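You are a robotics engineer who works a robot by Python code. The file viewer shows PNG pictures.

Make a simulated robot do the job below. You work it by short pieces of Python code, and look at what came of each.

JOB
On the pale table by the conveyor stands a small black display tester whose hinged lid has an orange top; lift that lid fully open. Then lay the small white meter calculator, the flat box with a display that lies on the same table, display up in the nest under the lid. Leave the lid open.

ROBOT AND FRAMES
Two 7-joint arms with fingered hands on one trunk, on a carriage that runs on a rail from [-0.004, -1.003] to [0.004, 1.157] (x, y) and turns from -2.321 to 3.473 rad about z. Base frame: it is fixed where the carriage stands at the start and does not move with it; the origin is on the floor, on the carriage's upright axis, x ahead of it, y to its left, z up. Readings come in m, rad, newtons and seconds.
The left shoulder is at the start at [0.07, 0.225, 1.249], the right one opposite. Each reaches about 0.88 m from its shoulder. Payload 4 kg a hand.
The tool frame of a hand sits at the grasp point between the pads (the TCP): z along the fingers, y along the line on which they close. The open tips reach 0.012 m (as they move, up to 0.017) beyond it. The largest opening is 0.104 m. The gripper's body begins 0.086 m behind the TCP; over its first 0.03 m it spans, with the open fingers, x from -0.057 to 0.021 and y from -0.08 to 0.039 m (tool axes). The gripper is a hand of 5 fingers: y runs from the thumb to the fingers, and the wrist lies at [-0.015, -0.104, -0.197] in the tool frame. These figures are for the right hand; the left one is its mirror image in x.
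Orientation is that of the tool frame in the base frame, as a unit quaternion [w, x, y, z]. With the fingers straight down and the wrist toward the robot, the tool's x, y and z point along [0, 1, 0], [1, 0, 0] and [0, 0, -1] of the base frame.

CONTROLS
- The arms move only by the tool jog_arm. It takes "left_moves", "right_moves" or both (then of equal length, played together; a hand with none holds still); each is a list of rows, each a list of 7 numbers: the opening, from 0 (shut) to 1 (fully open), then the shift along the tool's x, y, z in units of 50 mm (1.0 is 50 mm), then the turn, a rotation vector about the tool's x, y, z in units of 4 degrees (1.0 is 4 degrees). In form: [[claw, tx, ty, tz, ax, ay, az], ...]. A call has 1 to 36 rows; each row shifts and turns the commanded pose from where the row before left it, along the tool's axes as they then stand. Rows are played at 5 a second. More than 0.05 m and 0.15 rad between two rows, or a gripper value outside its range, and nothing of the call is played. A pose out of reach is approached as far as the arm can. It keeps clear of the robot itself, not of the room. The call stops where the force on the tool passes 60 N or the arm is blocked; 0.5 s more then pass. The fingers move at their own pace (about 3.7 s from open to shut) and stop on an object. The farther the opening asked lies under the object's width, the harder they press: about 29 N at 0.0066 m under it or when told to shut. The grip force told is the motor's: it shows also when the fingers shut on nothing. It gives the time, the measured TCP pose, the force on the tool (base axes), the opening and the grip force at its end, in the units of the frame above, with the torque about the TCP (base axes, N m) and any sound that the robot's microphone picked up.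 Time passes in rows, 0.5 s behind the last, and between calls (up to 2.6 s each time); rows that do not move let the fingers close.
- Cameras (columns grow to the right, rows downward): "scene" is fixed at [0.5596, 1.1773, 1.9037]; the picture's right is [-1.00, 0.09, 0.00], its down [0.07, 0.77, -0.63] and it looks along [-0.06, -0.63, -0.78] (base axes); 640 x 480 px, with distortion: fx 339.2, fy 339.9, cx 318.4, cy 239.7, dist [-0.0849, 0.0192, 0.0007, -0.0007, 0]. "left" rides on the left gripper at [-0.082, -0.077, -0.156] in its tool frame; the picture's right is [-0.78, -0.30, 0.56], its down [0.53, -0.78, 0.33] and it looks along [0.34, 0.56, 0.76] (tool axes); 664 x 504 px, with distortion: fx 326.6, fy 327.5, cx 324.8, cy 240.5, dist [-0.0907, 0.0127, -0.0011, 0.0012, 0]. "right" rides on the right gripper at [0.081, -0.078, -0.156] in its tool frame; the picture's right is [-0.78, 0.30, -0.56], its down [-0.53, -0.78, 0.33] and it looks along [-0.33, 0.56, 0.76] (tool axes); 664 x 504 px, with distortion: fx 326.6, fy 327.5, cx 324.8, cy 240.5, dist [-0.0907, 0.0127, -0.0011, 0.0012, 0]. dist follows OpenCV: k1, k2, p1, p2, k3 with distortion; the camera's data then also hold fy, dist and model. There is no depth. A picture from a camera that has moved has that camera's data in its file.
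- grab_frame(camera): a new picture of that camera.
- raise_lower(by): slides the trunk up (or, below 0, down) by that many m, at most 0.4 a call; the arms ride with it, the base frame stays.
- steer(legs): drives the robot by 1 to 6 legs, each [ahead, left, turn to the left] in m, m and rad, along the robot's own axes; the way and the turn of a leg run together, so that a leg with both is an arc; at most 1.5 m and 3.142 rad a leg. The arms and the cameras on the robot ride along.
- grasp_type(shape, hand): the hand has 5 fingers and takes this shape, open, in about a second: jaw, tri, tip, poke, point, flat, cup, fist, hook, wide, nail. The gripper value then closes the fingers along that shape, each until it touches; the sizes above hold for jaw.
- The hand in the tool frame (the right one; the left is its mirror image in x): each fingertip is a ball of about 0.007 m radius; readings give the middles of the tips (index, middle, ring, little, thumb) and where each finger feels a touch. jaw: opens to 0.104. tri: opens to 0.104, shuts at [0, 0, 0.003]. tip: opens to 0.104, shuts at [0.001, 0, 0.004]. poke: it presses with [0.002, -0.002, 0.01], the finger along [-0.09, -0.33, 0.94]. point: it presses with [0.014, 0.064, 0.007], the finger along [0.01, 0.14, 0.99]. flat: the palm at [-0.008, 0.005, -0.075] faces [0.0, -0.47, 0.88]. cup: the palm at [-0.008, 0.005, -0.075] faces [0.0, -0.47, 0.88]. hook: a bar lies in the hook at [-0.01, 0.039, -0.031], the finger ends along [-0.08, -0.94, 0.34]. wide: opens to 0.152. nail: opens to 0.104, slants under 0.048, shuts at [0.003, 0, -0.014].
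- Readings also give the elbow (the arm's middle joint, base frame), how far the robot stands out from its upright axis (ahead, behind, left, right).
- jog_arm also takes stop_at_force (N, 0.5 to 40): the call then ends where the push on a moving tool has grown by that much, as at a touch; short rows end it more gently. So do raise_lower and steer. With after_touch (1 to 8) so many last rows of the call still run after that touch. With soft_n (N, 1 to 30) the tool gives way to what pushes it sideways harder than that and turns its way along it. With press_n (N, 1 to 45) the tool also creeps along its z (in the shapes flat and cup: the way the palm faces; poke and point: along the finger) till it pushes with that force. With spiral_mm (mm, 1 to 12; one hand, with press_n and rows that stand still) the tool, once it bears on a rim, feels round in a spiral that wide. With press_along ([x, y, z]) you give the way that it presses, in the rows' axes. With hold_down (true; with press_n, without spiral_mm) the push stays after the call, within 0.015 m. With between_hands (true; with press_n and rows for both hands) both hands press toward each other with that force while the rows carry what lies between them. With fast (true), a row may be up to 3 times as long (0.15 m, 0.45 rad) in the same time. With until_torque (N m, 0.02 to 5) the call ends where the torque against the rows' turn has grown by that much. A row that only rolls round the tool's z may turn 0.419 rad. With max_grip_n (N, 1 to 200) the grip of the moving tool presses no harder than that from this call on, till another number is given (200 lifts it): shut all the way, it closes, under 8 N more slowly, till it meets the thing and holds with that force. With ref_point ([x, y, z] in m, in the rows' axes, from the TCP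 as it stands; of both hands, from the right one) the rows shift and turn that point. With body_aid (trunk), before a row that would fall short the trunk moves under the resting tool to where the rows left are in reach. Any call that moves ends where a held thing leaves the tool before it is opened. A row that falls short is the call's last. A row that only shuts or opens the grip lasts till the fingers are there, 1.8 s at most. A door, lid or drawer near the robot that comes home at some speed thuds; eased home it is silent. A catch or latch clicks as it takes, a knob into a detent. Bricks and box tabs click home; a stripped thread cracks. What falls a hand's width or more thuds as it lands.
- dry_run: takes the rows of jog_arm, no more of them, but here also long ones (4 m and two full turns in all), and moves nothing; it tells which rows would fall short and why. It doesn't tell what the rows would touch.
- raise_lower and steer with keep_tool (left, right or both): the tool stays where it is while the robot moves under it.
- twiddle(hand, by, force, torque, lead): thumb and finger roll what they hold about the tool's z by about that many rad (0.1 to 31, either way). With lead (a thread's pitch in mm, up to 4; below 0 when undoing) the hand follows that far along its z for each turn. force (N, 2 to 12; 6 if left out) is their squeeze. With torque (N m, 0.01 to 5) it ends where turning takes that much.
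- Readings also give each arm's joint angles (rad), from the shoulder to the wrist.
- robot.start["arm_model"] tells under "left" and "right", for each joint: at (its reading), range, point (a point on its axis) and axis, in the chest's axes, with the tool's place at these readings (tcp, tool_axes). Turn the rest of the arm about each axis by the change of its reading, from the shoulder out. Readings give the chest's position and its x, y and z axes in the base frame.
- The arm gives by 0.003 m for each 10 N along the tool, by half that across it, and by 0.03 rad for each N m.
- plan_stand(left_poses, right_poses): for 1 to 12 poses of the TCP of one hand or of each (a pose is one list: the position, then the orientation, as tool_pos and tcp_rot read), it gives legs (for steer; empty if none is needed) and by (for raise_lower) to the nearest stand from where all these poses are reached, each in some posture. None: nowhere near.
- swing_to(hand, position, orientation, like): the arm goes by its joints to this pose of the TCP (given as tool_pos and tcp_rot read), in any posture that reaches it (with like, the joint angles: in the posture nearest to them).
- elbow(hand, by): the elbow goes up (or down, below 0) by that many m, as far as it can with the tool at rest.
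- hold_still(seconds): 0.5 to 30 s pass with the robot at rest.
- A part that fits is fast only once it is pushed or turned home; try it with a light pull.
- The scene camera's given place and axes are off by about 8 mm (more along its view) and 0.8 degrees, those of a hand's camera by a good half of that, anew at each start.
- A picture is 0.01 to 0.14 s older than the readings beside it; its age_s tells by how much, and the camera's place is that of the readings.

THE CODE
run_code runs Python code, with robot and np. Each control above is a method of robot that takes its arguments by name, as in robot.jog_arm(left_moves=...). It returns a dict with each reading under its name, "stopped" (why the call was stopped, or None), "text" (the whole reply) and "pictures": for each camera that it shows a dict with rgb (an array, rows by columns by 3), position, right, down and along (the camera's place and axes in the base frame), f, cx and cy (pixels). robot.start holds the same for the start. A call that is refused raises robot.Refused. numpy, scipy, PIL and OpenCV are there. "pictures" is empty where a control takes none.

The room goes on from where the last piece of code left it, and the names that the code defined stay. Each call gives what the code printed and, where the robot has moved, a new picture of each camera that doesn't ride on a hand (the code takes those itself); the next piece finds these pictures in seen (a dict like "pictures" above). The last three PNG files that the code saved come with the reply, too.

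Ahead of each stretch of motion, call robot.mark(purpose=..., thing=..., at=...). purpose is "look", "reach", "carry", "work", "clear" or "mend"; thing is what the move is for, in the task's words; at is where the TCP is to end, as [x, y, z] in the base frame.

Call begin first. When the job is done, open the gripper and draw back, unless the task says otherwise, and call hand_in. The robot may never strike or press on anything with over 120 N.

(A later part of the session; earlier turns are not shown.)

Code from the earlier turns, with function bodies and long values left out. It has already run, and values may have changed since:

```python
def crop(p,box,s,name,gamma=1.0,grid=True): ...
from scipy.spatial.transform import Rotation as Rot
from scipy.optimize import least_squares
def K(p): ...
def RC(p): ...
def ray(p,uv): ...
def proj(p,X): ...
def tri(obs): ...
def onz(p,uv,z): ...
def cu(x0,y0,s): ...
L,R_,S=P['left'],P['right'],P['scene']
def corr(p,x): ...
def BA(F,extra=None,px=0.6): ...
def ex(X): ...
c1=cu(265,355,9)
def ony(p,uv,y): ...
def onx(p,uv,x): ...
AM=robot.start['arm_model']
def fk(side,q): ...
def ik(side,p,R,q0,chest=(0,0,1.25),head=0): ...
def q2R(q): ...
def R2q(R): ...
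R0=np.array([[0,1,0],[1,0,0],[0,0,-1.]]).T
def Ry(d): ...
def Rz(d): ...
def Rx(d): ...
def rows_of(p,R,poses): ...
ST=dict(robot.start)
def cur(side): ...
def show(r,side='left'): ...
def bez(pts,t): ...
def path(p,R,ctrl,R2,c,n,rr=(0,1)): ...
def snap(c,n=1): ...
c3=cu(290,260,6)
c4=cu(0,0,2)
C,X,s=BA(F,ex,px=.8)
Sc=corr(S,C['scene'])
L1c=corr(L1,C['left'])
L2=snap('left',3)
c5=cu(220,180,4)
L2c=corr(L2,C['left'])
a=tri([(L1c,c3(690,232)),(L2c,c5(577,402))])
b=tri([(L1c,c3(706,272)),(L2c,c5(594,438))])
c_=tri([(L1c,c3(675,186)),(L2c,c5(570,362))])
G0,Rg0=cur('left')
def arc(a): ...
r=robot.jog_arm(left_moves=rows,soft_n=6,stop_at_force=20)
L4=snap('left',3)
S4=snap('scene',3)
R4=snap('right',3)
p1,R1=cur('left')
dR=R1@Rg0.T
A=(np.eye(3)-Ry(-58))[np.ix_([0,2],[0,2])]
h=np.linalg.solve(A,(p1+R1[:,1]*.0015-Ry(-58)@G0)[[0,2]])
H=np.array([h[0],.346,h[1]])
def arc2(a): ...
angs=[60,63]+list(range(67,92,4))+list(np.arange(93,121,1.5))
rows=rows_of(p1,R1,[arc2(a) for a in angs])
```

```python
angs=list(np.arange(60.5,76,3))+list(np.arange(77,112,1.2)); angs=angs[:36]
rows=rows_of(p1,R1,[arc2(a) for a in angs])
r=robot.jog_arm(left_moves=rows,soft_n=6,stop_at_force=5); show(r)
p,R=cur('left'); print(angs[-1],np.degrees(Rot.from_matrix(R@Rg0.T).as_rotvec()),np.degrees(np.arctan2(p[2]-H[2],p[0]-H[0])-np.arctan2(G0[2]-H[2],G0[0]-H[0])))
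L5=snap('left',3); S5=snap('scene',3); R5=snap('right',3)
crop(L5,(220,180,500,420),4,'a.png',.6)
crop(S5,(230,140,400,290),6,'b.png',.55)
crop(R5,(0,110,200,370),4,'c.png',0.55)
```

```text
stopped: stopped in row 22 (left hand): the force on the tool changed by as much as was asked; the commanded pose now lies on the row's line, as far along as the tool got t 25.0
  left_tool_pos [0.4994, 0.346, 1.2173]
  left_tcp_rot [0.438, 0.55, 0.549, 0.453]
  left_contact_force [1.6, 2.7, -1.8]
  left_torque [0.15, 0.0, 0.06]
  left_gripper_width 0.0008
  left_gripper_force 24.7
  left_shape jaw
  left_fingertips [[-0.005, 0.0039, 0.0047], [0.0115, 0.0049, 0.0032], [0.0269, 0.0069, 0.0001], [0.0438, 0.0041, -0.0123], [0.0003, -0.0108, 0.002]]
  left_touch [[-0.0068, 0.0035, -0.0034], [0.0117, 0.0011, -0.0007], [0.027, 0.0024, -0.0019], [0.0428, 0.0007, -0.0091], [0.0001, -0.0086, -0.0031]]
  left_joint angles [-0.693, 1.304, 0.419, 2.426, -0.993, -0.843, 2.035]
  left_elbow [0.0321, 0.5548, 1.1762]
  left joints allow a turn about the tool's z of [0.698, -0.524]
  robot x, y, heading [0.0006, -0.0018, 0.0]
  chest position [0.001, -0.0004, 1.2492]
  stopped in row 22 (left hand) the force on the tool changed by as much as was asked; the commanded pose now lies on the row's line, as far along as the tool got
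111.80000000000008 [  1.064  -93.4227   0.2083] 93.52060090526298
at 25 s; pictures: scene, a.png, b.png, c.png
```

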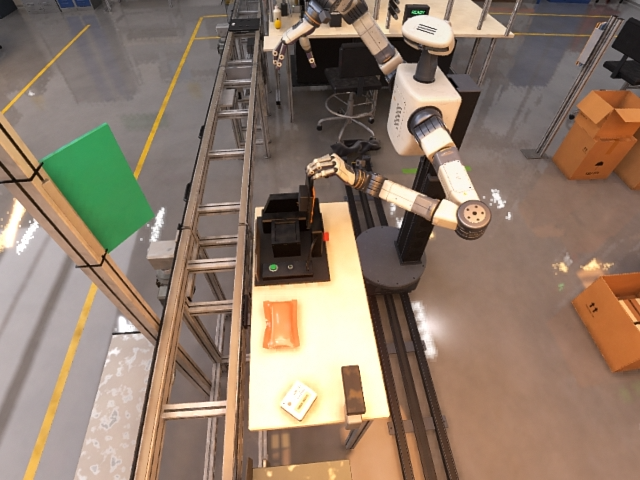

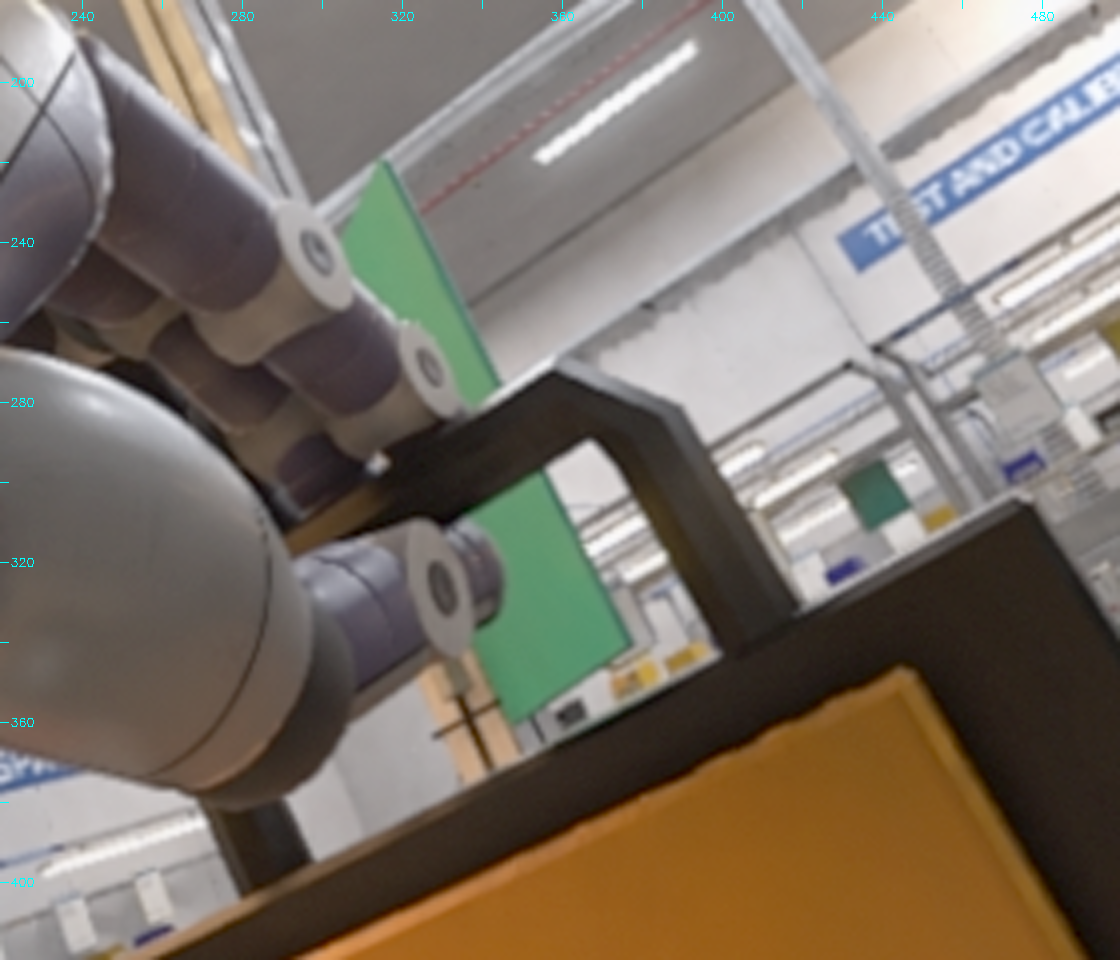

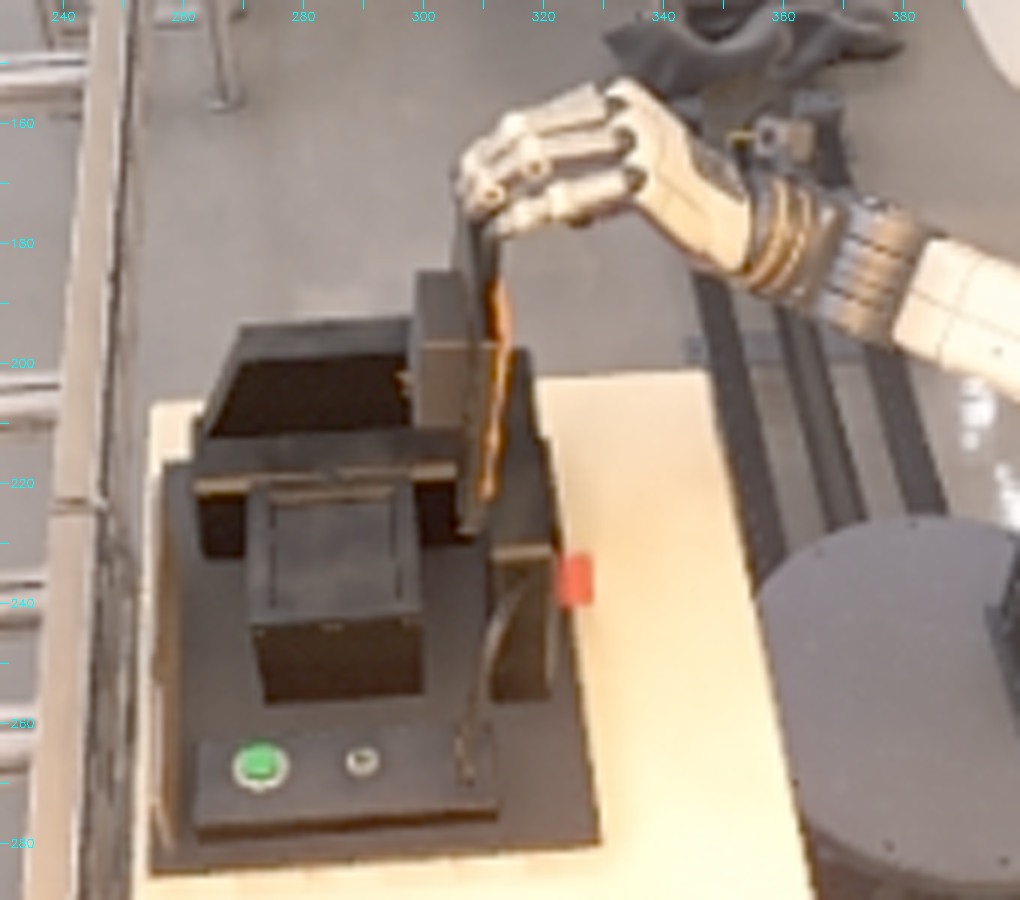

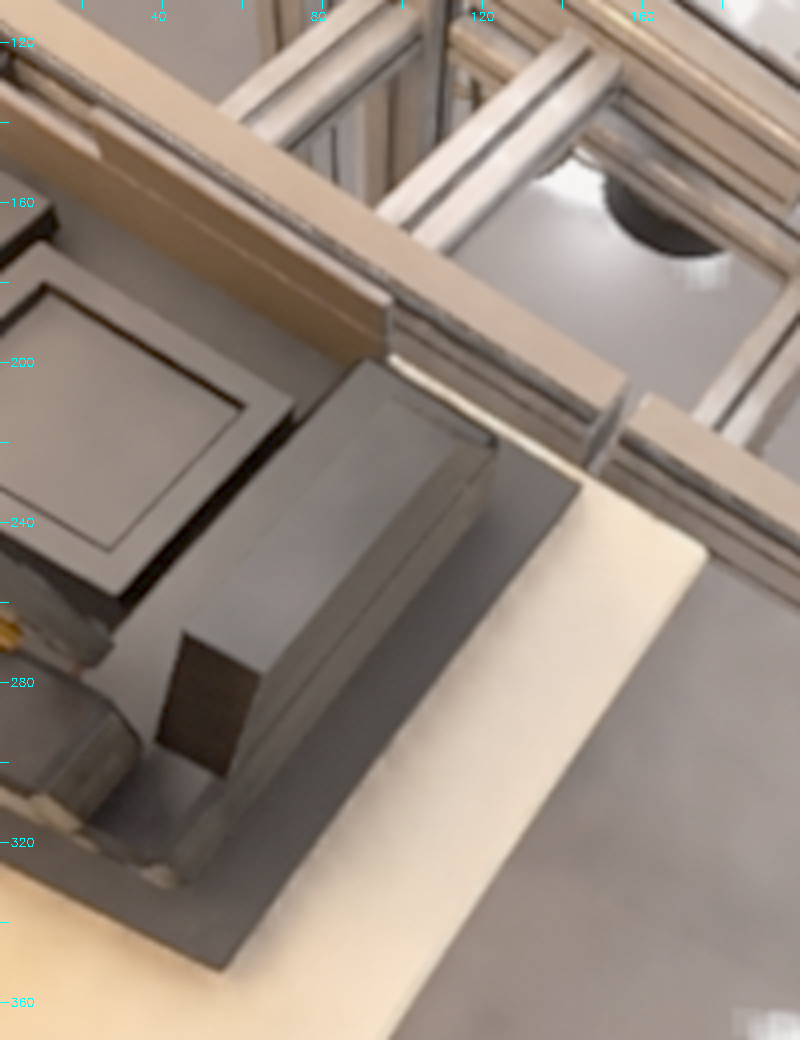

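```python
p1,R1=cur('left')
def arc3(a): return (H+Ry(-(a-93.5))@(p1-H),Ry(-(a-93.5))@R1,0)
angs=list(np.arange(94.5,121,1.0))
rows=rows_of(p1,R1,[arc3(a) for a in angs])
print(robot.dry_run(left_moves=rows)['text'])
r=robot.jog_arm(left_moves=rows,soft_n=6,stop_at_force=7); show(r)
p,R=cur('left'); print(np.degrees(Rot.from_matrix(R@Rg0.T).as_rotvec()),np.degrees(np.arctan2(p[2]-H[2],p[0]-H[0])-np.arctan2(G0[2]-H[2],G0[0]-H[0])))
L6=snap('left',3); S6=snap('scene',6); R6=snap('right',6)
crop(L6,(220,180,500,420),4,'a.png',.6)
crop(S6,(230,140,400,290),6,'b.png',.55)
crop(R6,(0,110,200,370),4,'c.png',0.55)
```

```text
every row is in reach
left fingertips at the last pose, as now bent (base frame): [[0.416, 0.339, 1.202], [0.415, 0.356, 1.203], [0.411, 0.371, 1.204], [0.4, 0.387, 1.198], [0.418, 0.344, 1.187]]
stopped: stopped in row 3 (left hand): the force on the tool changed by as much as was asked; the commanded pose now lies on the row's line, as far along as the tool got t 26.0
  left_tool_pos [0.4993, 0.3461, 1.2175]
  left_tcp_rot [0.442, 0.549, 0.543, 0.457]
  left_contact_force [4.2, 1.1, -4.5]
  left_torque [0.11, -0.01, 0.03]
  left_gripper_width 0.0006
  left_gripper_force 24.8
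  left_shape jaw
  left_fingertips [[-0.005, 0.0039, 0.0047], [0.0119, 0.0038, 0.0027], [0.0269, 0.0069, 0.0001], [0.0426, 0.0034, -0.0125], [0.0003, -0.0108, 0.002]]
  left_touch [[-0.0064, 0.0032, -0.003], [0.012, 0.0009, -0.0011], [0.0276, 0.002, -0.0022], [0.0432, 0.0002, -0.0091], [-0.0006, -0.0077, -0.0032]]
  left_joint angles [-0.681, 1.293, 0.4, 2.421, -1.031, -0.841, 2.051]
  left_elbow [0.0304, 0.5533, 1.1698]
  left joints allow a turn about the tool's z of [0.873, -0.524]
  robot x, y, heading [0.0006, -0.0018, 0.0]
  chest position [0.0023, -0.0001, 1.2494]
  stopped in row 3 (left hand) the force on the tool changed by as much as was asked; the commanded pose now lies on the row's line, as far along as the tool got
[  1.0023 -94.2824  -0.244 ] 93.55143260072586
at 26 s; pictures: scene, a.png, b.png, c.png
```

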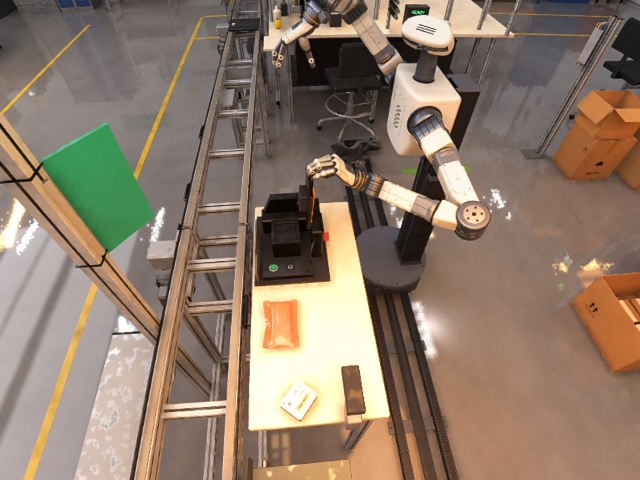

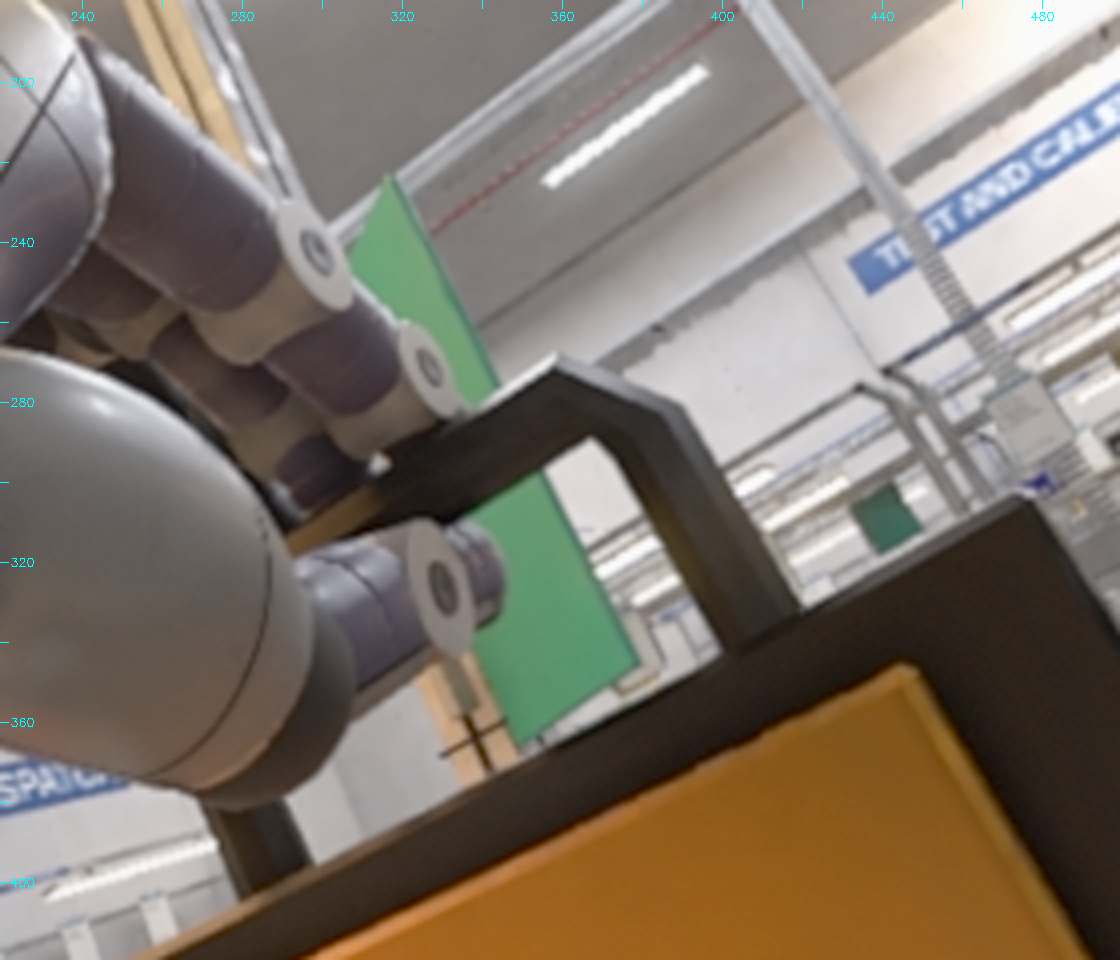

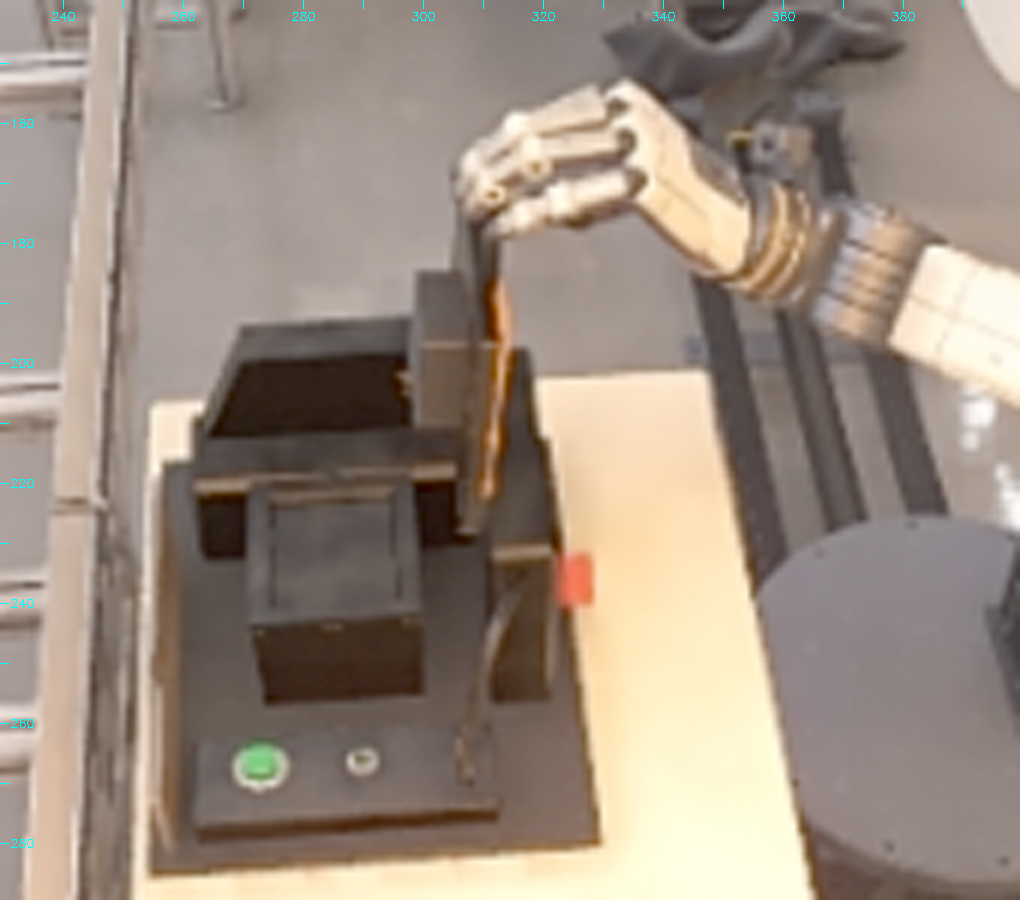

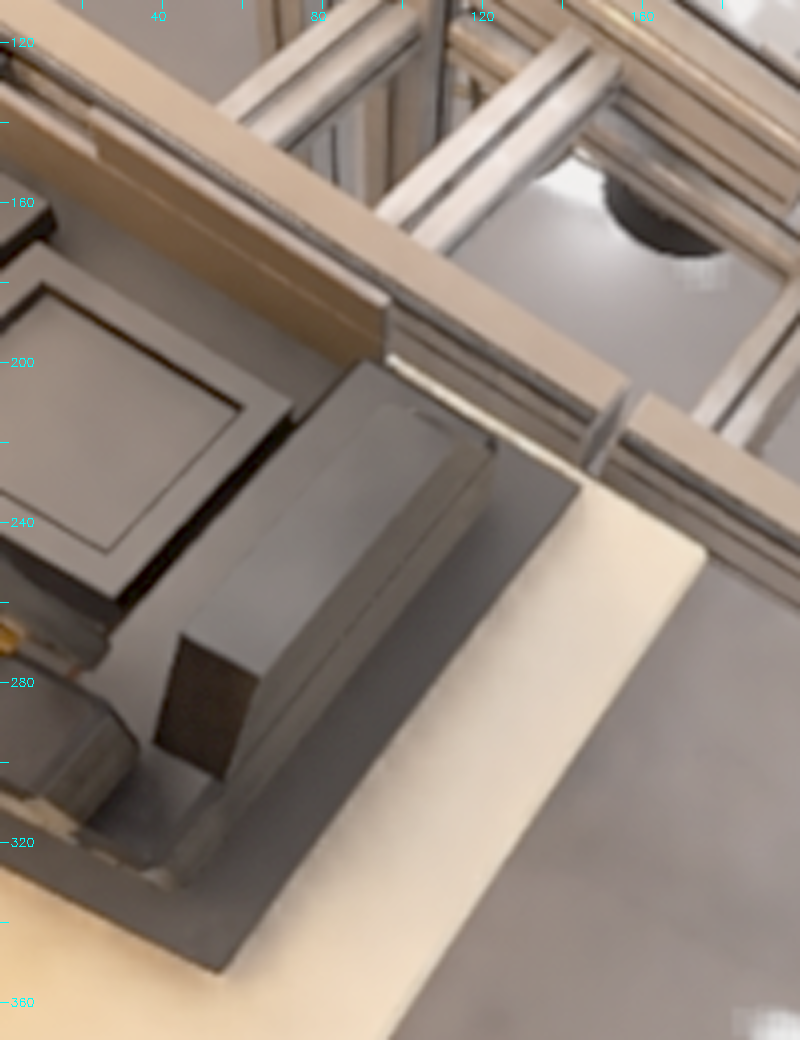

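```python
p,R=cur('left')
robot.mark(purpose='clear',thing='handle of the tester lid',at=list(map(float,p-R[:,2]*.04)))
r=robot.jog_arm(left_moves=[[.25,0,0,0,0,0,0]]*2); show(r)
L7=snap('left',3); S7=snap('scene',10); R7=snap('right',6)
crop(L7,(220,180,500,420),4,'a.png',.6)
crop(S7,(255,175,325,260),13,'b.png',.45)
crop(R7,(0,160,100,280),9,'c.png',0.55)
```

```text
stopped: None t 27.8
  left_tool_pos [0.4967, 0.3455, 1.2164]
  left_tcp_rot [0.442, 0.547, 0.545, 0.458]
  left_contact_force [0.5, 0.3, 0.6]
  left_mean force [1.32, 0.21, -0.52]
  left_torque [-0.01, 0.02, -0.01]
  left_gripper_width 0.027
  left_gripper_force 0.0
  left_shape jaw
  left_fingertips [[-0.0055, 0.0201, 0.0041], [0.0112, 0.0201, 0.0045], [0.0274, 0.0211, 0.0002], [0.0431, 0.023, -0.0118], [-0.0001, -0.021, 0.0031]]
  left_joint angles [-0.682, 1.286, 0.398, 2.423, -1.038, -0.841, 2.053]
  left_elbow [0.0288, 0.5542, 1.17]
  right_mean force [0.02, -0.03, -0.21]
  left joints allow a turn about the tool's z of [0.873, -0.524]
  robot x, y, heading [0.0006, -0.0018, 0.0]
  chest position [0.0004, 0.0007, 1.2478]
at 28 s; pictures: scene, a.png, b.png, c.png
```

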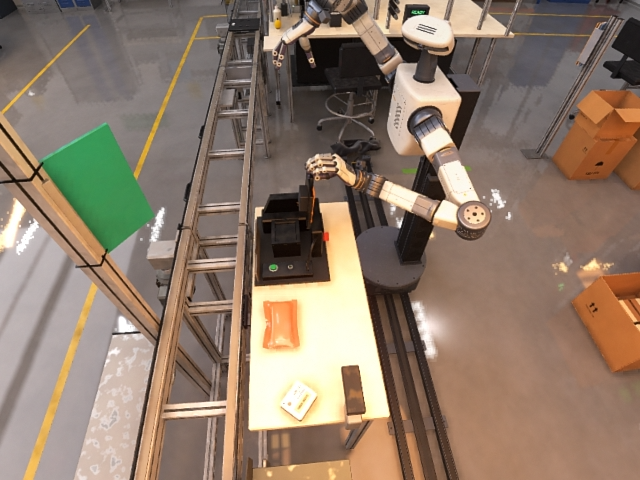

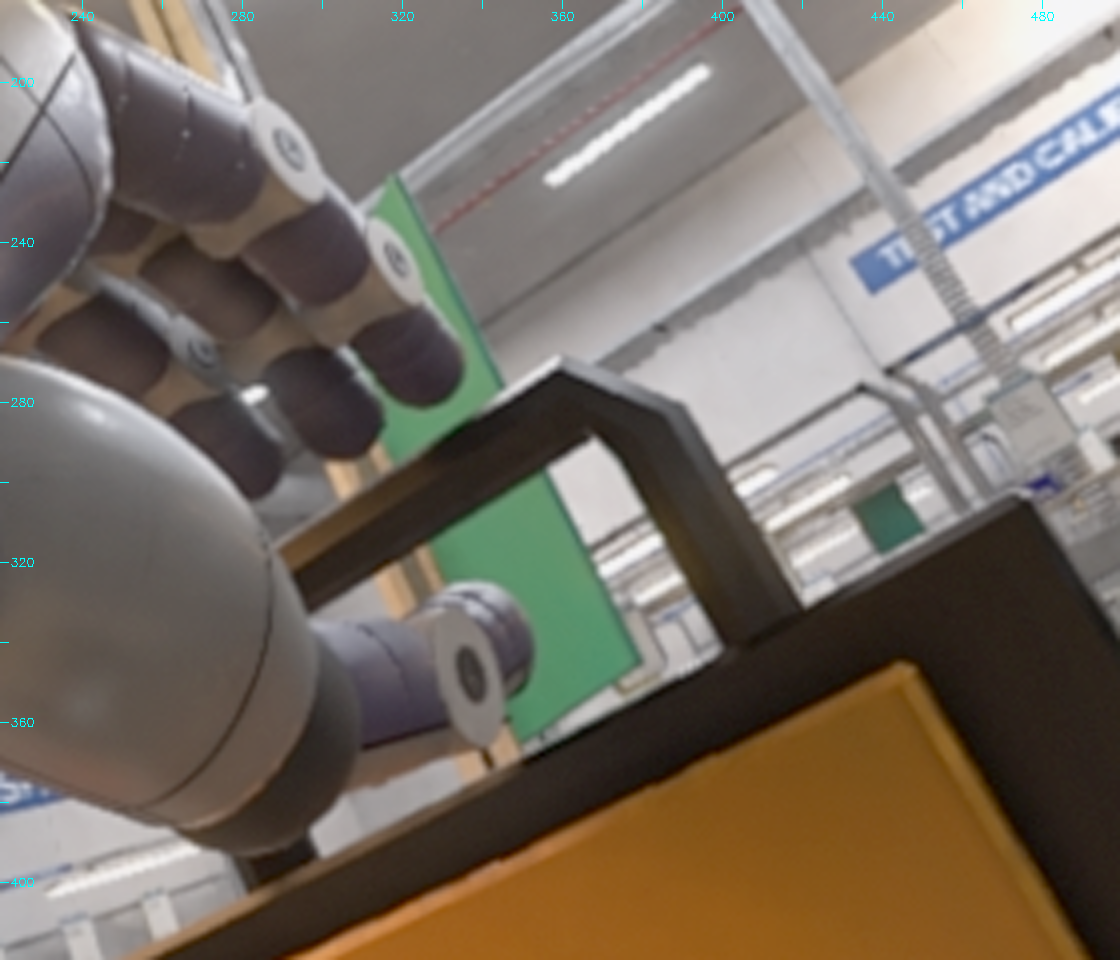

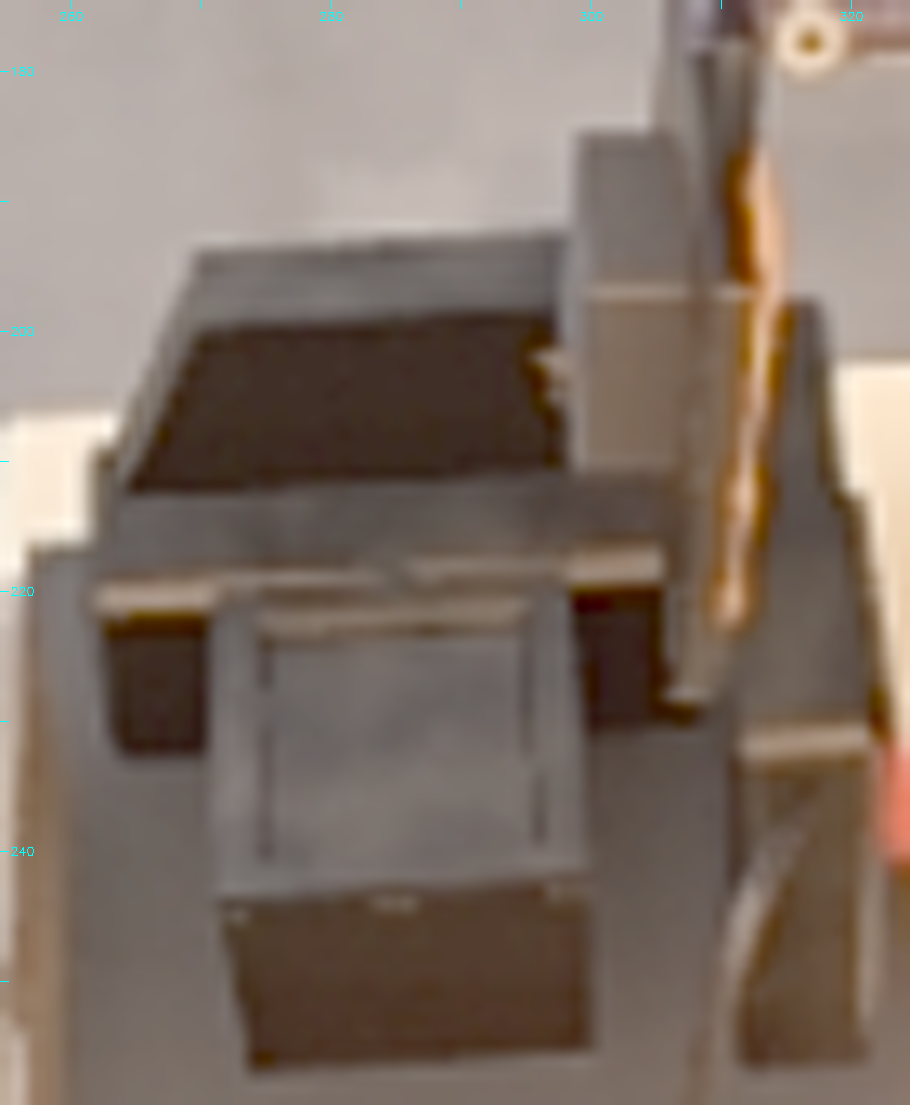

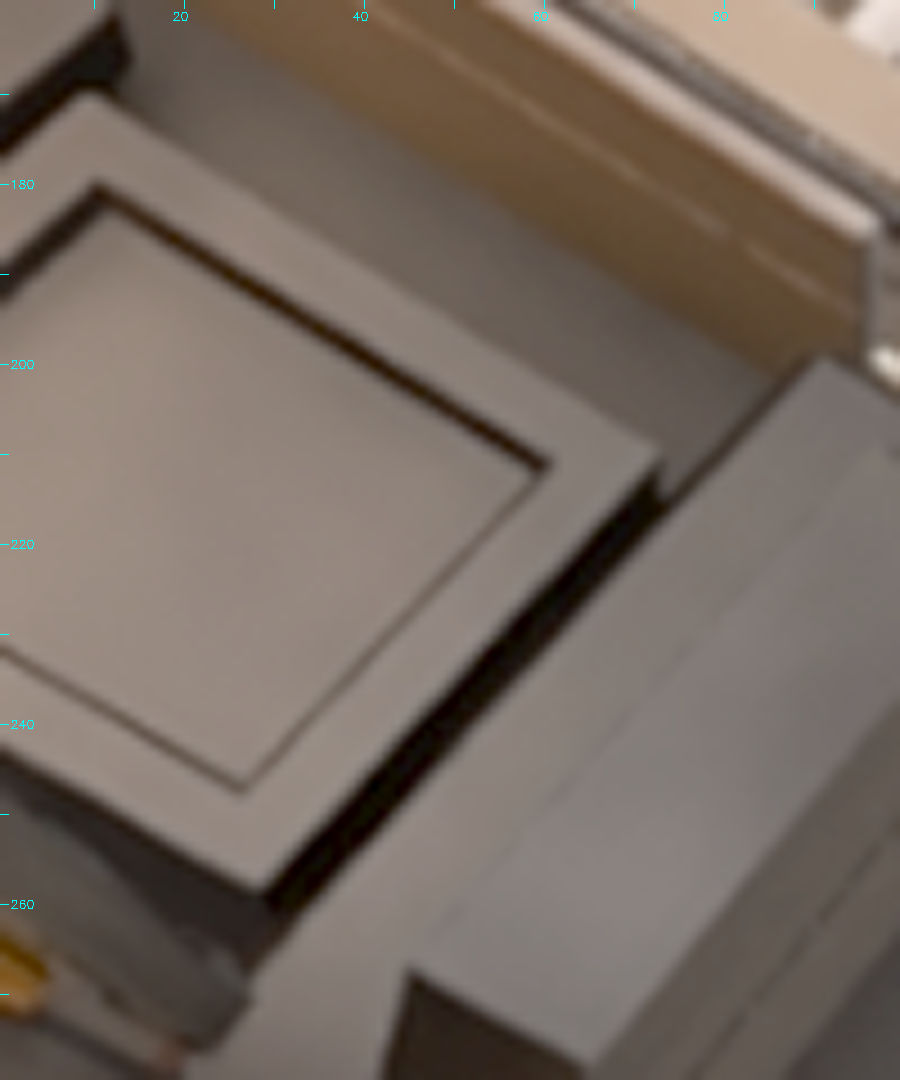

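```python
c6=cu(255,175,13); c7=cu(0,160,9); R7c=corr(R7,C['right'])
N={'n++':[(R7,c7(88,88)),(S,c6(216,897))],'n+-':[(R7,c7(661,452)),(S,c6(208,597))],'n--':[(R7,c7(262,892)),(S,c6(570,582))],
'p+-':[(R7,c7(554,463)),(S,c6(257,612))],'p--':[(R7,c7(243,795)),(S,c6(530,600))],'p++':[(R7,c7(97,180)),(S,c6(263,865))]}
for k,o in N.items(): print(k,tri([(corr(p,C[p['name']]),uv) for p,uv in o]))
z=.953
print([onz(R7c,c7(*u),z) for u in [(554,463),(243,795),(97,180)]],[onz(Sc,c6(*u),z) for u in [(257,612),(530,600),(263,865),(546,850)]])
pp=onz(R7c,c7(97,180),z); print('depth',ony(R7c,c7(106,210),pp[1]),onx(R7c,c7(106,210),pp[0]))
for y in (.38,.39,.40):
    print('pad',y,ony(Sc,c6(582,293),y),ony(Sc,c6(575,470),y),ony(Sc,c6(577,133),.704-y))
print('pin',ony(Sc,c6(530,355),.352),ony(Sc,c6(545,400),.37))
print('lid underside',ony(Sc,c6(690,292),.426),ony(Sc,c6(665,695),.426))
print('step',tri([(R7c,c7(818,355)),(Sc,c6(95,590))]))
```

```text
n++ (array([0.6464, 0.4236, 0.9615]), array([0.0023, 0.0023]))
n+- (array([0.6471, 0.31  , 0.9577]), array([0.0009, 0.0009]))
n-- (array([0.5434, 0.3105, 0.9549]), array([0.002, 0.002]))
p+- (array([0.633 , 0.321 , 0.9621]), array([0.0012, 0.0012]))
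p-- (array([0.5551, 0.3216, 0.9604]), array([0.0018, 0.0018]))
p++ (array([0.6336, 0.4118, 0.9593]), array([0.0022, 0.0022]))
[array([0.6371, 0.3238, 0.953 ]), array([0.5583, 0.3238, 0.953 ]), array([0.6379, 0.4146, 0.953 ])] [array([0.6325, 0.3132, 0.953 ]), array([0.5534, 0.3153, 0.953 ]), array([0.6319, 0.4074, 0.953 ]), array([0.5536, 0.4088, 0.953 ])]
depth [0.6374 0.4146 0.9423] [0.6379 0.4154 0.9406]
pad 0.38 [0.5357 0.38   1.1366] [0.5397 0.38   1.0734] [0.5337 0.324  1.1395]
pad 0.39 [0.536  0.39   1.1462] [0.5399 0.39   1.0838] [0.5335 0.314  1.1306]
pad 0.4 [0.5362 0.4    1.1558] [0.5401 0.4    1.0942] [0.5332 0.304  1.1216]
pin [0.5494 0.352  1.0885] [0.5463 0.37   1.0897]
lid underside [0.5114 0.426  1.1791] [0.5201 0.426  1.035 ]
step (array([0.6804, 0.302 , 0.9553]), array([0.0011, 0.0011]))
at 28 s; pictures: none, as the robot has not moved
```

```python
M=np.array([onz(Sc,c1(*u),.887) for u in [(288,226),(474,358),(319,594),(133,452)]]);print(M,M.mean(0))
d=(M[2]-M[1]+M[3]-M[0]); yawM=np.degrees(np.arctan2(d[1],d[0])); print(yawM)
print('stapler',tri([(L1c,c4(285,967)),(Sc,c1(738,535))]),tri([(L1c,c4(285,967)),(Sc,c1(688,100))]),proj(L1c,M))
TILT=15
def Rh(yaw,t=None): return Rz(yaw)@Rx(-(TILT if t is None else t))@R0
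print(Rh(-90))
Mc=M.mean(0); Nc=np.array([.594,.366,.972])
Rp=Rh(yawM); hov=Mc+[0,0,.12]
DY=.25
p,R=cur('left')
back=p-R[:,2]*.04; Rb=Rz(-10)@R
ps=[(p-R[:,2]*d,Rz(-a)@R,.25) for d,a in[(.004,1),(.014,3),(.028,7)]]
pa,Ra,_=ps[-1]
tgt=hov-[0,DY,0]+[0,0,.03]
ps+=path(pa,Ra,[pa+[-.04,.05,0],pa+[-.02,.2,.0],tgt+[0,0,.1],tgt],Rp,1,30,rr=(.05,1))
ps=[(a,b,.25 if i<8 else 1) for i,(a,b,c) in enumerate(ps)]
rows=rows_of(p,R,ps)
print(np.abs(np.array(rows)).max(0), np.linalg.norm(np.array(rows)[:,4:],axis=1).max())
print(robot.dry_run(left_moves=rows)['text'])
q=np.array(ST['left_joint angles'])
for a,b,c in ps[::2]:
    q,e,pts=ik('left',a,b,q); print(a,q.round(2),round(e,3),pts[3],pts[5])
print()
for a,b in [(hov,Rp),(Mc,Rp)]+[(hov+(Nc+[0,0,.06]-hov)*u,Rh(yawM+(-90-yawM)*u)) for u in np.linspace(0,1,7)]+[(Nc,Rh(-90))]:
    q,e,pts=ik('left',a,b,q,chest=np.array([0,DY,1.25])); print(a,q.round(2),round(e,3),pts[3],pts[5])
print(robot.plan_stand(left_poses=[list(map(float,Mc))+R2q(Rp),list(map(float,Nc))+R2q(Rh(-90))])['text'])
```

```text
[[0.5819 0.8789 0.887 ]
 [0.5254 0.9254 0.887 ]
 [0.5787 0.9905 0.887 ]
 [0.634  0.9443 0.887 ]] [0.58   0.9348 0.887 ]
51.06418253251367
stapler (array([0.5379, 0.9822, 0.8615]), array([0.091, 0.091])) (array([0.5433, 0.8651, 0.9262]), array([0.0918, 0.0918])) [[162.7994 509.1787]
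 [157.9434 548.2521]
 [129.8431 520.5744]
 [134.2445 484.4647]]
[[ 0.9659  0.     -0.2588]
 [ 0.     -1.     -0.    ]
 [-0.2588  0.     -0.9659]]
[1.     0.3927 0.1908 0.2931 0.849  0.9814 0.7454] 1.1822146575522254
every row is in reach
left fingertips at the last pose, as now bent (base frame): [[0.599, 0.696, 1.036], [0.586, 0.706, 1.032], [0.574, 0.717, 1.032], [0.561, 0.731, 1.039], [0.568, 0.668, 1.036]]
[0.4928 0.3454 1.2172] [-0.71  1.25  0.43  2.43 -1.06 -0.79  2.07] 0.0 [0.0195 0.5505 1.1632] [0.2792 0.3628 1.1527]
[0.4692 0.3451 1.2217] [-0.8   1.08  0.61  2.44 -1.19 -0.53  2.22] 0.0 [-0.0257  0.5309  1.1348] [0.2587 0.3846 1.1573]
[0.4659 0.3497 1.2217] [-0.81  1.06  0.63  2.44 -1.21 -0.5   2.24] 0.0 [-0.033   0.5269  1.1305] [0.2553 0.3893 1.1572]
[0.459  0.3642 1.2216] [-0.83  0.99  0.69  2.43 -1.28 -0.42  2.33] 0.0 [-0.0495  0.516   1.1193] [0.2484 0.4038 1.1571]
[0.4537 0.3885 1.2206] [-0.94  0.98  0.83  2.43 -1.11 -0.4   2.27] 0.0 [-0.0654  0.5155  1.1347] [0.2379 0.4175 1.1692]
[0.4533 0.4204 1.2177] [-1.1   1.    1.01  2.41 -0.88 -0.39  2.2 ] 0.0 [-0.076   0.5202  1.1631] [0.2326 0.4361 1.1848]
[0.4588 0.4572 1.212 ] [-1.1   1.    1.1   2.36 -0.43 -0.34  1.88] 0.001 [-0.0771  0.5203  1.1654] [0.2353 0.4585 1.2022]
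[0.4697 0.4964 1.2029] [-1.1   1.04  1.17  2.27  0.07 -0.37  1.51] 0.001 [-0.067   0.5269  1.172 ] [0.247  0.4834 1.2198]
[0.485  0.5357 1.1902] [-1.1   1.11  1.22  2.16  0.44 -0.45  1.26] 0.0 [-0.0474  0.5376  1.1829] [0.2675 0.51   1.236 ]
[0.5033 0.5732 1.1738] [-1.1   1.2   1.24  2.02  0.67 -0.55  1.12] 0.0 [-0.0204  0.5491  1.197 ] [0.2956 0.5375 1.2491]
[0.5229 0.6073 1.154 ] [-1.1   1.31  1.23  1.86  0.84 -0.63  1.04] 0.0 [0.0117 0.5585 1.2131] [0.3291 0.5648 1.2574]
[0.5421 0.6364 1.1313] [-1.1   1.43  1.2   1.68  0.98 -0.7   1.  ] 0.0 [0.0467 0.5642 1.2301] [0.3648 0.5905 1.2598]
[0.5588 0.6592 1.1064] [-1.1   1.54  1.13  1.51  1.11 -0.73  0.96] 0.0 [0.0822 0.5654 1.2467] [0.3991 0.6127 1.256 ]
[0.5711 0.6746 1.0811] [-1.1   1.65  1.05  1.35  1.24 -0.74  0.93] 0.0 [0.1148 0.5624 1.2615] [0.428  0.6294 1.2471]
[0.5778 0.6824 1.0585] [-1.1   1.74  0.95  1.23  1.36 -0.74  0.91] 0.0 [0.1408 0.5574 1.2729] [0.4485 0.6395 1.236 ]
[0.5798 0.6846 1.0427] [-1.1   1.8   0.87  1.17  1.45 -0.74  0.9 ] 0.0 [0.1568 0.553  1.2797] [0.4598 0.6437 1.227 ]
[0.58   0.6848 1.037 ] [-1.1   1.81  0.85  1.15  1.48 -0.73  0.9 ] 0.0 [0.1622 0.5513 1.2819] [0.4633 0.6447 1.2236]

[0.58   0.9348 1.007 ] [-1.1   1.85  0.71  1.14  1.53 -0.62  0.93] 0.0 [0.1713 0.7984 1.2844] [0.4633 0.8947 1.1937]
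[0.58   0.9348 0.887 ] [-1.1   2.14  0.    1.18  1.74 -0.07  1.28] 0.321 [0.2433 0.7608 1.3154] [0.4419 0.8799 1.0937]
[0.58   0.9348 1.007 ] [-0.87  2.03  0.17  1.14  1.9  -0.42  0.87] 0.0 [0.1991 0.7789 1.3336] [0.4633 0.8947 1.1936]
[0.5823 0.84   1.0112] [-0.79  1.91  0.31  1.34  1.92 -0.46  0.46] 0.0 [0.1688 0.7932 1.3208] [0.4593 0.8498 1.1978]
[0.5847 0.7452 1.0153] [-0.91  1.9   0.53  1.43  2.12 -0.55  0.01] 0.0 [0.1739 0.7939 1.3095] [0.4758 0.8032 1.202 ]
[0.587  0.6504 1.0195] [-1.08  1.98  0.74  1.46  2.32 -0.67 -0.39] 0.0 [0.2081 0.781  1.3076] [0.5103 0.747  1.2061]
[0.5893 0.5556 1.0237] [-1.1   2.22  0.69  1.41  2.67 -0.77 -0.81] 0.0 [0.2685 0.7389 1.3334] [0.5575 0.6747 1.2103]
[0.5917 0.4608 1.0278] [-1.1   2.45  0.69  1.39  2.81 -0.88 -1.06] 0.198 [0.3186 0.6809 1.3586] [0.592  0.5769 1.2276]
[0.594 0.366 1.032] [-1.1   2.52  0.79  1.48  2.8  -0.95 -1.25] 0.727 [0.3296 0.6626 1.3658] [0.5832 0.5091 1.2438]
[0.594 0.366 0.972] [-1.1   2.52  0.7   1.57  2.81 -0.81 -1.31] 0.955 [0.3295 0.6637 1.3643] [0.5633 0.5104 1.2074]
legs: [[0.001, 0.2965, 0.0], [0.0, 0.0, -0.262]]
by: -0.1
at 28 s; pictures: scene
```

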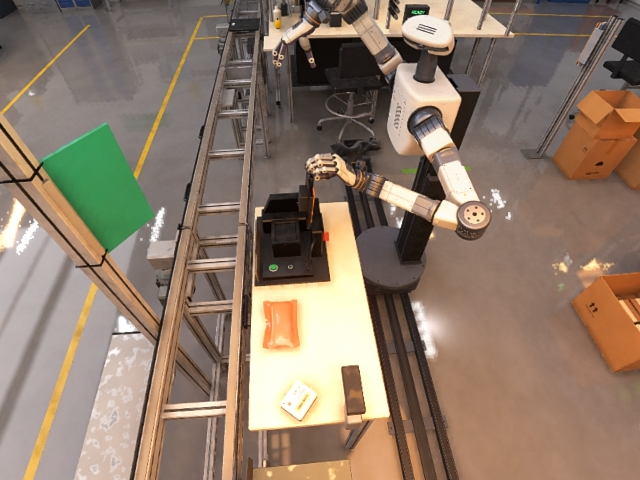

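```python
rg=np.array(AM['left']['range']); mid=rg.mean(1); half=(rg[:,1]-rg[:,0])/2
def ik2(p,R,q0,chest,head=0,w=.01):
    Rh_=Rot.from_euler('z',head).as_matrix(); pl=Rh_.T@(np.array(p)-chest); Rl=Rh_.T@R
    def res(q):
        a,b,_=fk('left',q); return np.r_[(a-pl)*10,Rot.from_matrix(b.T@Rl).as_rotvec()*3,(q-q0)*w,.05*((q-mid)/half)**3]
    s=least_squares(res,np.clip(q0,rg[:,0]+.06,rg[:,1]-.06),bounds=(rg[:,0]+.05,rg[:,1]-.05),max_nfev=60)
    return s.x,np.linalg.norm(s.fun[:6]),fk('left',s.x)[2]@Rh_.T+chest
for DY,hd,dz in [(.25,0,0),(.32,0,0),(.32,-.26,0),(.32,-.26,-.1)]:
    print(DY,hd,dz); q=np.array([.8,1.0,-.5,1.2,1.0,-1.,.9])
    for a,b in [(hov,Rp),(Mc,Rp)]+[(hov+(Nc+[0,0,.06]-hov)*u,Rh(yawM+(-90-yawM)*u)) for u in np.linspace(0.33,1,3)]+[(Nc,Rh(-90))]:
        q,e,pts=ik2(a,b,q,np.array([0,DY,1.25+dz]),hd); print(a,q.round(2),round(e,3),pts[3],pts[5])
```

```text
0.25 0 0
[0.58   0.9348 1.007 ] [ 0.76  1.27 -0.62  1.14  1.07 -0.97  0.79] 0.0 [0.1584 0.7965 1.1807] [0.4633 0.8947 1.1936]
[0.58   0.9348 0.887 ] [ 0.61  1.14 -0.63  0.98  1.03 -0.74  0.78] 0.0 [0.1705 0.7793 1.1347] [0.4633 0.8947 1.0736]
[0.5846 0.7471 1.0152] [ 0.69  1.26 -0.57  1.43  1.48 -1.01  0.16] 0.0 [0.1562 0.7952 1.1722] [0.4753 0.8042 1.2019]
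[0.5893 0.5565 1.0236] [ 1.03  0.98 -0.86  1.41  1.73 -1.27 -0.39] 0.0 [0.2496 0.7489 1.1566] [0.557  0.6756 1.2102]
[0.594 0.366 1.032] [ 1.35  0.48 -1.22  1.06  1.95 -1.53 -0.93] 0.001 [0.3746 0.6144 1.1883] [0.6594 0.4705 1.2186]
[0.594 0.366 0.972] [ 1.26  0.46 -1.23  1.01  1.91 -1.47 -1.01] 0.0 [0.3701 0.6086 1.1601] [0.6594 0.4705 1.1586]
0.32 0 0
[0.58   0.9348 1.007 ] [ 0.72  1.33 -0.67  1.41  0.98 -1.02  1.08] 0.0 [0.1436 0.872  1.1892] [0.4633 0.8948 1.1937]
[0.58   0.9348 0.887 ] [ 0.55  1.21 -0.71  1.27  0.86 -0.79  1.15] 0.0 [0.1528 0.8581 1.1446] [0.4633 0.8948 1.0737]
[0.5846 0.7471 1.0152] [ 0.76  1.26 -0.7   1.62  1.35 -0.98  0.42] 0.0 [0.1615 0.8646 1.176 ] [0.4753 0.8042 1.2019]
[0.5893 0.5565 1.0236] [ 1.06  0.91 -0.93  1.52  1.65 -1.2  -0.21] 0.0 [0.2689 0.804  1.1531] [0.557  0.6756 1.2102]
[0.594 0.366 1.032] [ 1.35  0.34 -1.21  1.02  1.9  -1.48 -0.84] 0.001 [0.3902 0.6412 1.1848] [0.6594 0.4705 1.2186]
[0.594 0.366 0.972] [ 1.26  0.32 -1.22  0.98  1.86 -1.43 -0.92] 0.0 [0.3846 0.6355 1.1558] [0.6594 0.4705 1.1586]
0.32 -0.26 0
[0.58   0.9348 1.007 ] [-0.23  1.    0.8   1.51  0.71 -1.32  0.73] 0.0 [0.1766 0.8092 1.0785] [0.4633 0.8947 1.1936]
[0.58   0.9348 0.887 ] [-0.16  0.81  0.69  1.38  0.58 -1.09  0.64] 0.0 [0.1714 0.7714 1.0254] [0.4633 0.8947 1.0736]
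[0.5846 0.7471 1.0152] [-0.29  1.05  0.66  1.75  1.2  -1.26  0.27] 0.0 [0.174  0.8179 1.0931] [0.4753 0.8042 1.2019]
[0.5893 0.5565 1.0236] [ 0.4   1.19 -0.22  1.72  1.63 -1.24 -0.19] 0.0 [0.2729 0.8052 1.1376] [0.557  0.6756 1.2102]
[0.594 0.366 1.032] [ 1.2   0.77 -1.05  1.37  1.88 -1.45 -0.7 ] 0.0 [0.4172 0.6737 1.1655] [0.6595 0.4705 1.2186]
[0.594 0.366 0.972] [ 1.13  0.76 -1.11  1.33  1.87 -1.36 -0.79] 0.0 [0.4114 0.6733 1.1472] [0.6595 0.4705 1.1586]
0.32 -0.26 -0.1
[0.58   0.9348 1.007 ] [-0.23  1.17  0.89  1.52  0.82 -1.48  0.75] 0.0 [0.1937 0.8316 1.0321] [0.4633 0.8948 1.1936]
[0.58   0.9348 0.887 ] [-0.25  0.98  0.77  1.5   0.71 -1.27  0.74] 0.0 [0.1709 0.808  0.9748] [0.4633 0.8947 1.0736]
[0.5846 0.7471 1.0152] [-0.29  1.23  0.79  1.75  1.34 -1.39  0.36] 0.0 [0.1948 0.8377 1.0503] [0.4753 0.8042 1.2019]
[0.5893 0.5565 1.0236] [ 0.76  1.27 -0.38  1.71  1.73 -1.39 -0.08] 0.0 [0.294  0.8078 1.0833] [0.557  0.6756 1.2102]
[0.594 0.366 1.032] [ 1.44  0.78 -1.14  1.35  2.01 -1.54 -0.61] 0.001 [0.4288 0.6723 1.1246] [0.6595 0.4705 1.2186]
[0.594 0.366 0.972] [ 1.35  0.8  -1.18  1.37  1.99 -1.44 -0.68] 0.0 [0.4226 0.6791 1.1024] [0.6595 0.4705 1.1586]
at 28 s; pictures: none, as the robot has not moved
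```

```python
p,R=cur('left')
ps=[(p-R[:,2]*d,Rz(-a)@R,.25) for d,a in[(.004,.5),(.013,2.5),(.026,6),(.039,10),(.047,13),(.05,14)]]
rows=rows_of(p,R,ps)
t=robot.dry_run(left_moves=rows)['text']; print(t)
if t.startswith('every'):
    robot.mark(purpose='clear',thing='handle of the tester lid',at=list(map(float,ps[-1][0])))
    r=robot.jog_arm(left_moves=rows); show(r)
    L8=snap('left',1); crop(L8,(0,0,664,504),1,'a.png',.7,False)
    q0=np.array(ST['left_joint angles']); q1=np.array([0.76,1.27,-0.62,1.14,1.07,-0.97,0.79])
    for u in np.linspace(0,1,9): print(fk('left',q0+(q1-q0)*u)[0]+[0,.27,1.25])
```

```text
every row is in reach
left fingertips at the last pose, as now bent (base frame): [[0.454, 0.337, 1.246], [0.458, 0.353, 1.246], [0.458, 0.37, 1.248], [0.45, 0.388, 1.253], [0.447, 0.345, 1.206]]
stopped: None t 29.5
  left_tool_pos [0.4493, 0.3454, 1.2274]
  left_tcp_rot [0.493, 0.609, 0.475, 0.401]
  left_contact_force [0.2, -0.5, -0.1]
  left_torque [0.01, -0.01, 0.02]
  left_gripper_width 0.027
  left_gripper_force 0.1
  left_shape jaw
  left_fingertips [[-0.0055, 0.0201, 0.0041], [0.0112, 0.0201, 0.0045], [0.0274, 0.0211, 0.0002], [0.0431, 0.023, -0.0118], [-0.0001, -0.021, 0.0031]]
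  left_joint angles [-0.773, 0.92, 0.705, 2.429, -1.546, -0.257, 2.621]
  left_elbow [-0.0557, 0.5039, 1.0989]
  left joints allow a turn about the tool's z of [0.0, 0.0]
  robot x, y, heading [0.0006, -0.0018, 0.0]
  chest position [-0.001, -0.0009, 1.2508]
[0.4488 0.6152 1.2263]
[0.4992 0.6713 1.2105]
[0.548  0.7267 1.1805]
[0.5893 0.7788 1.14  ]
[0.6173 0.8265 1.0952]
[0.6287 0.869  1.0536]
[0.6235 0.905  1.0218]
[0.6058 0.9328 1.005 ]
[0.5815 0.9521 1.0058]
at 30 s; pictures: scene, a.png
```

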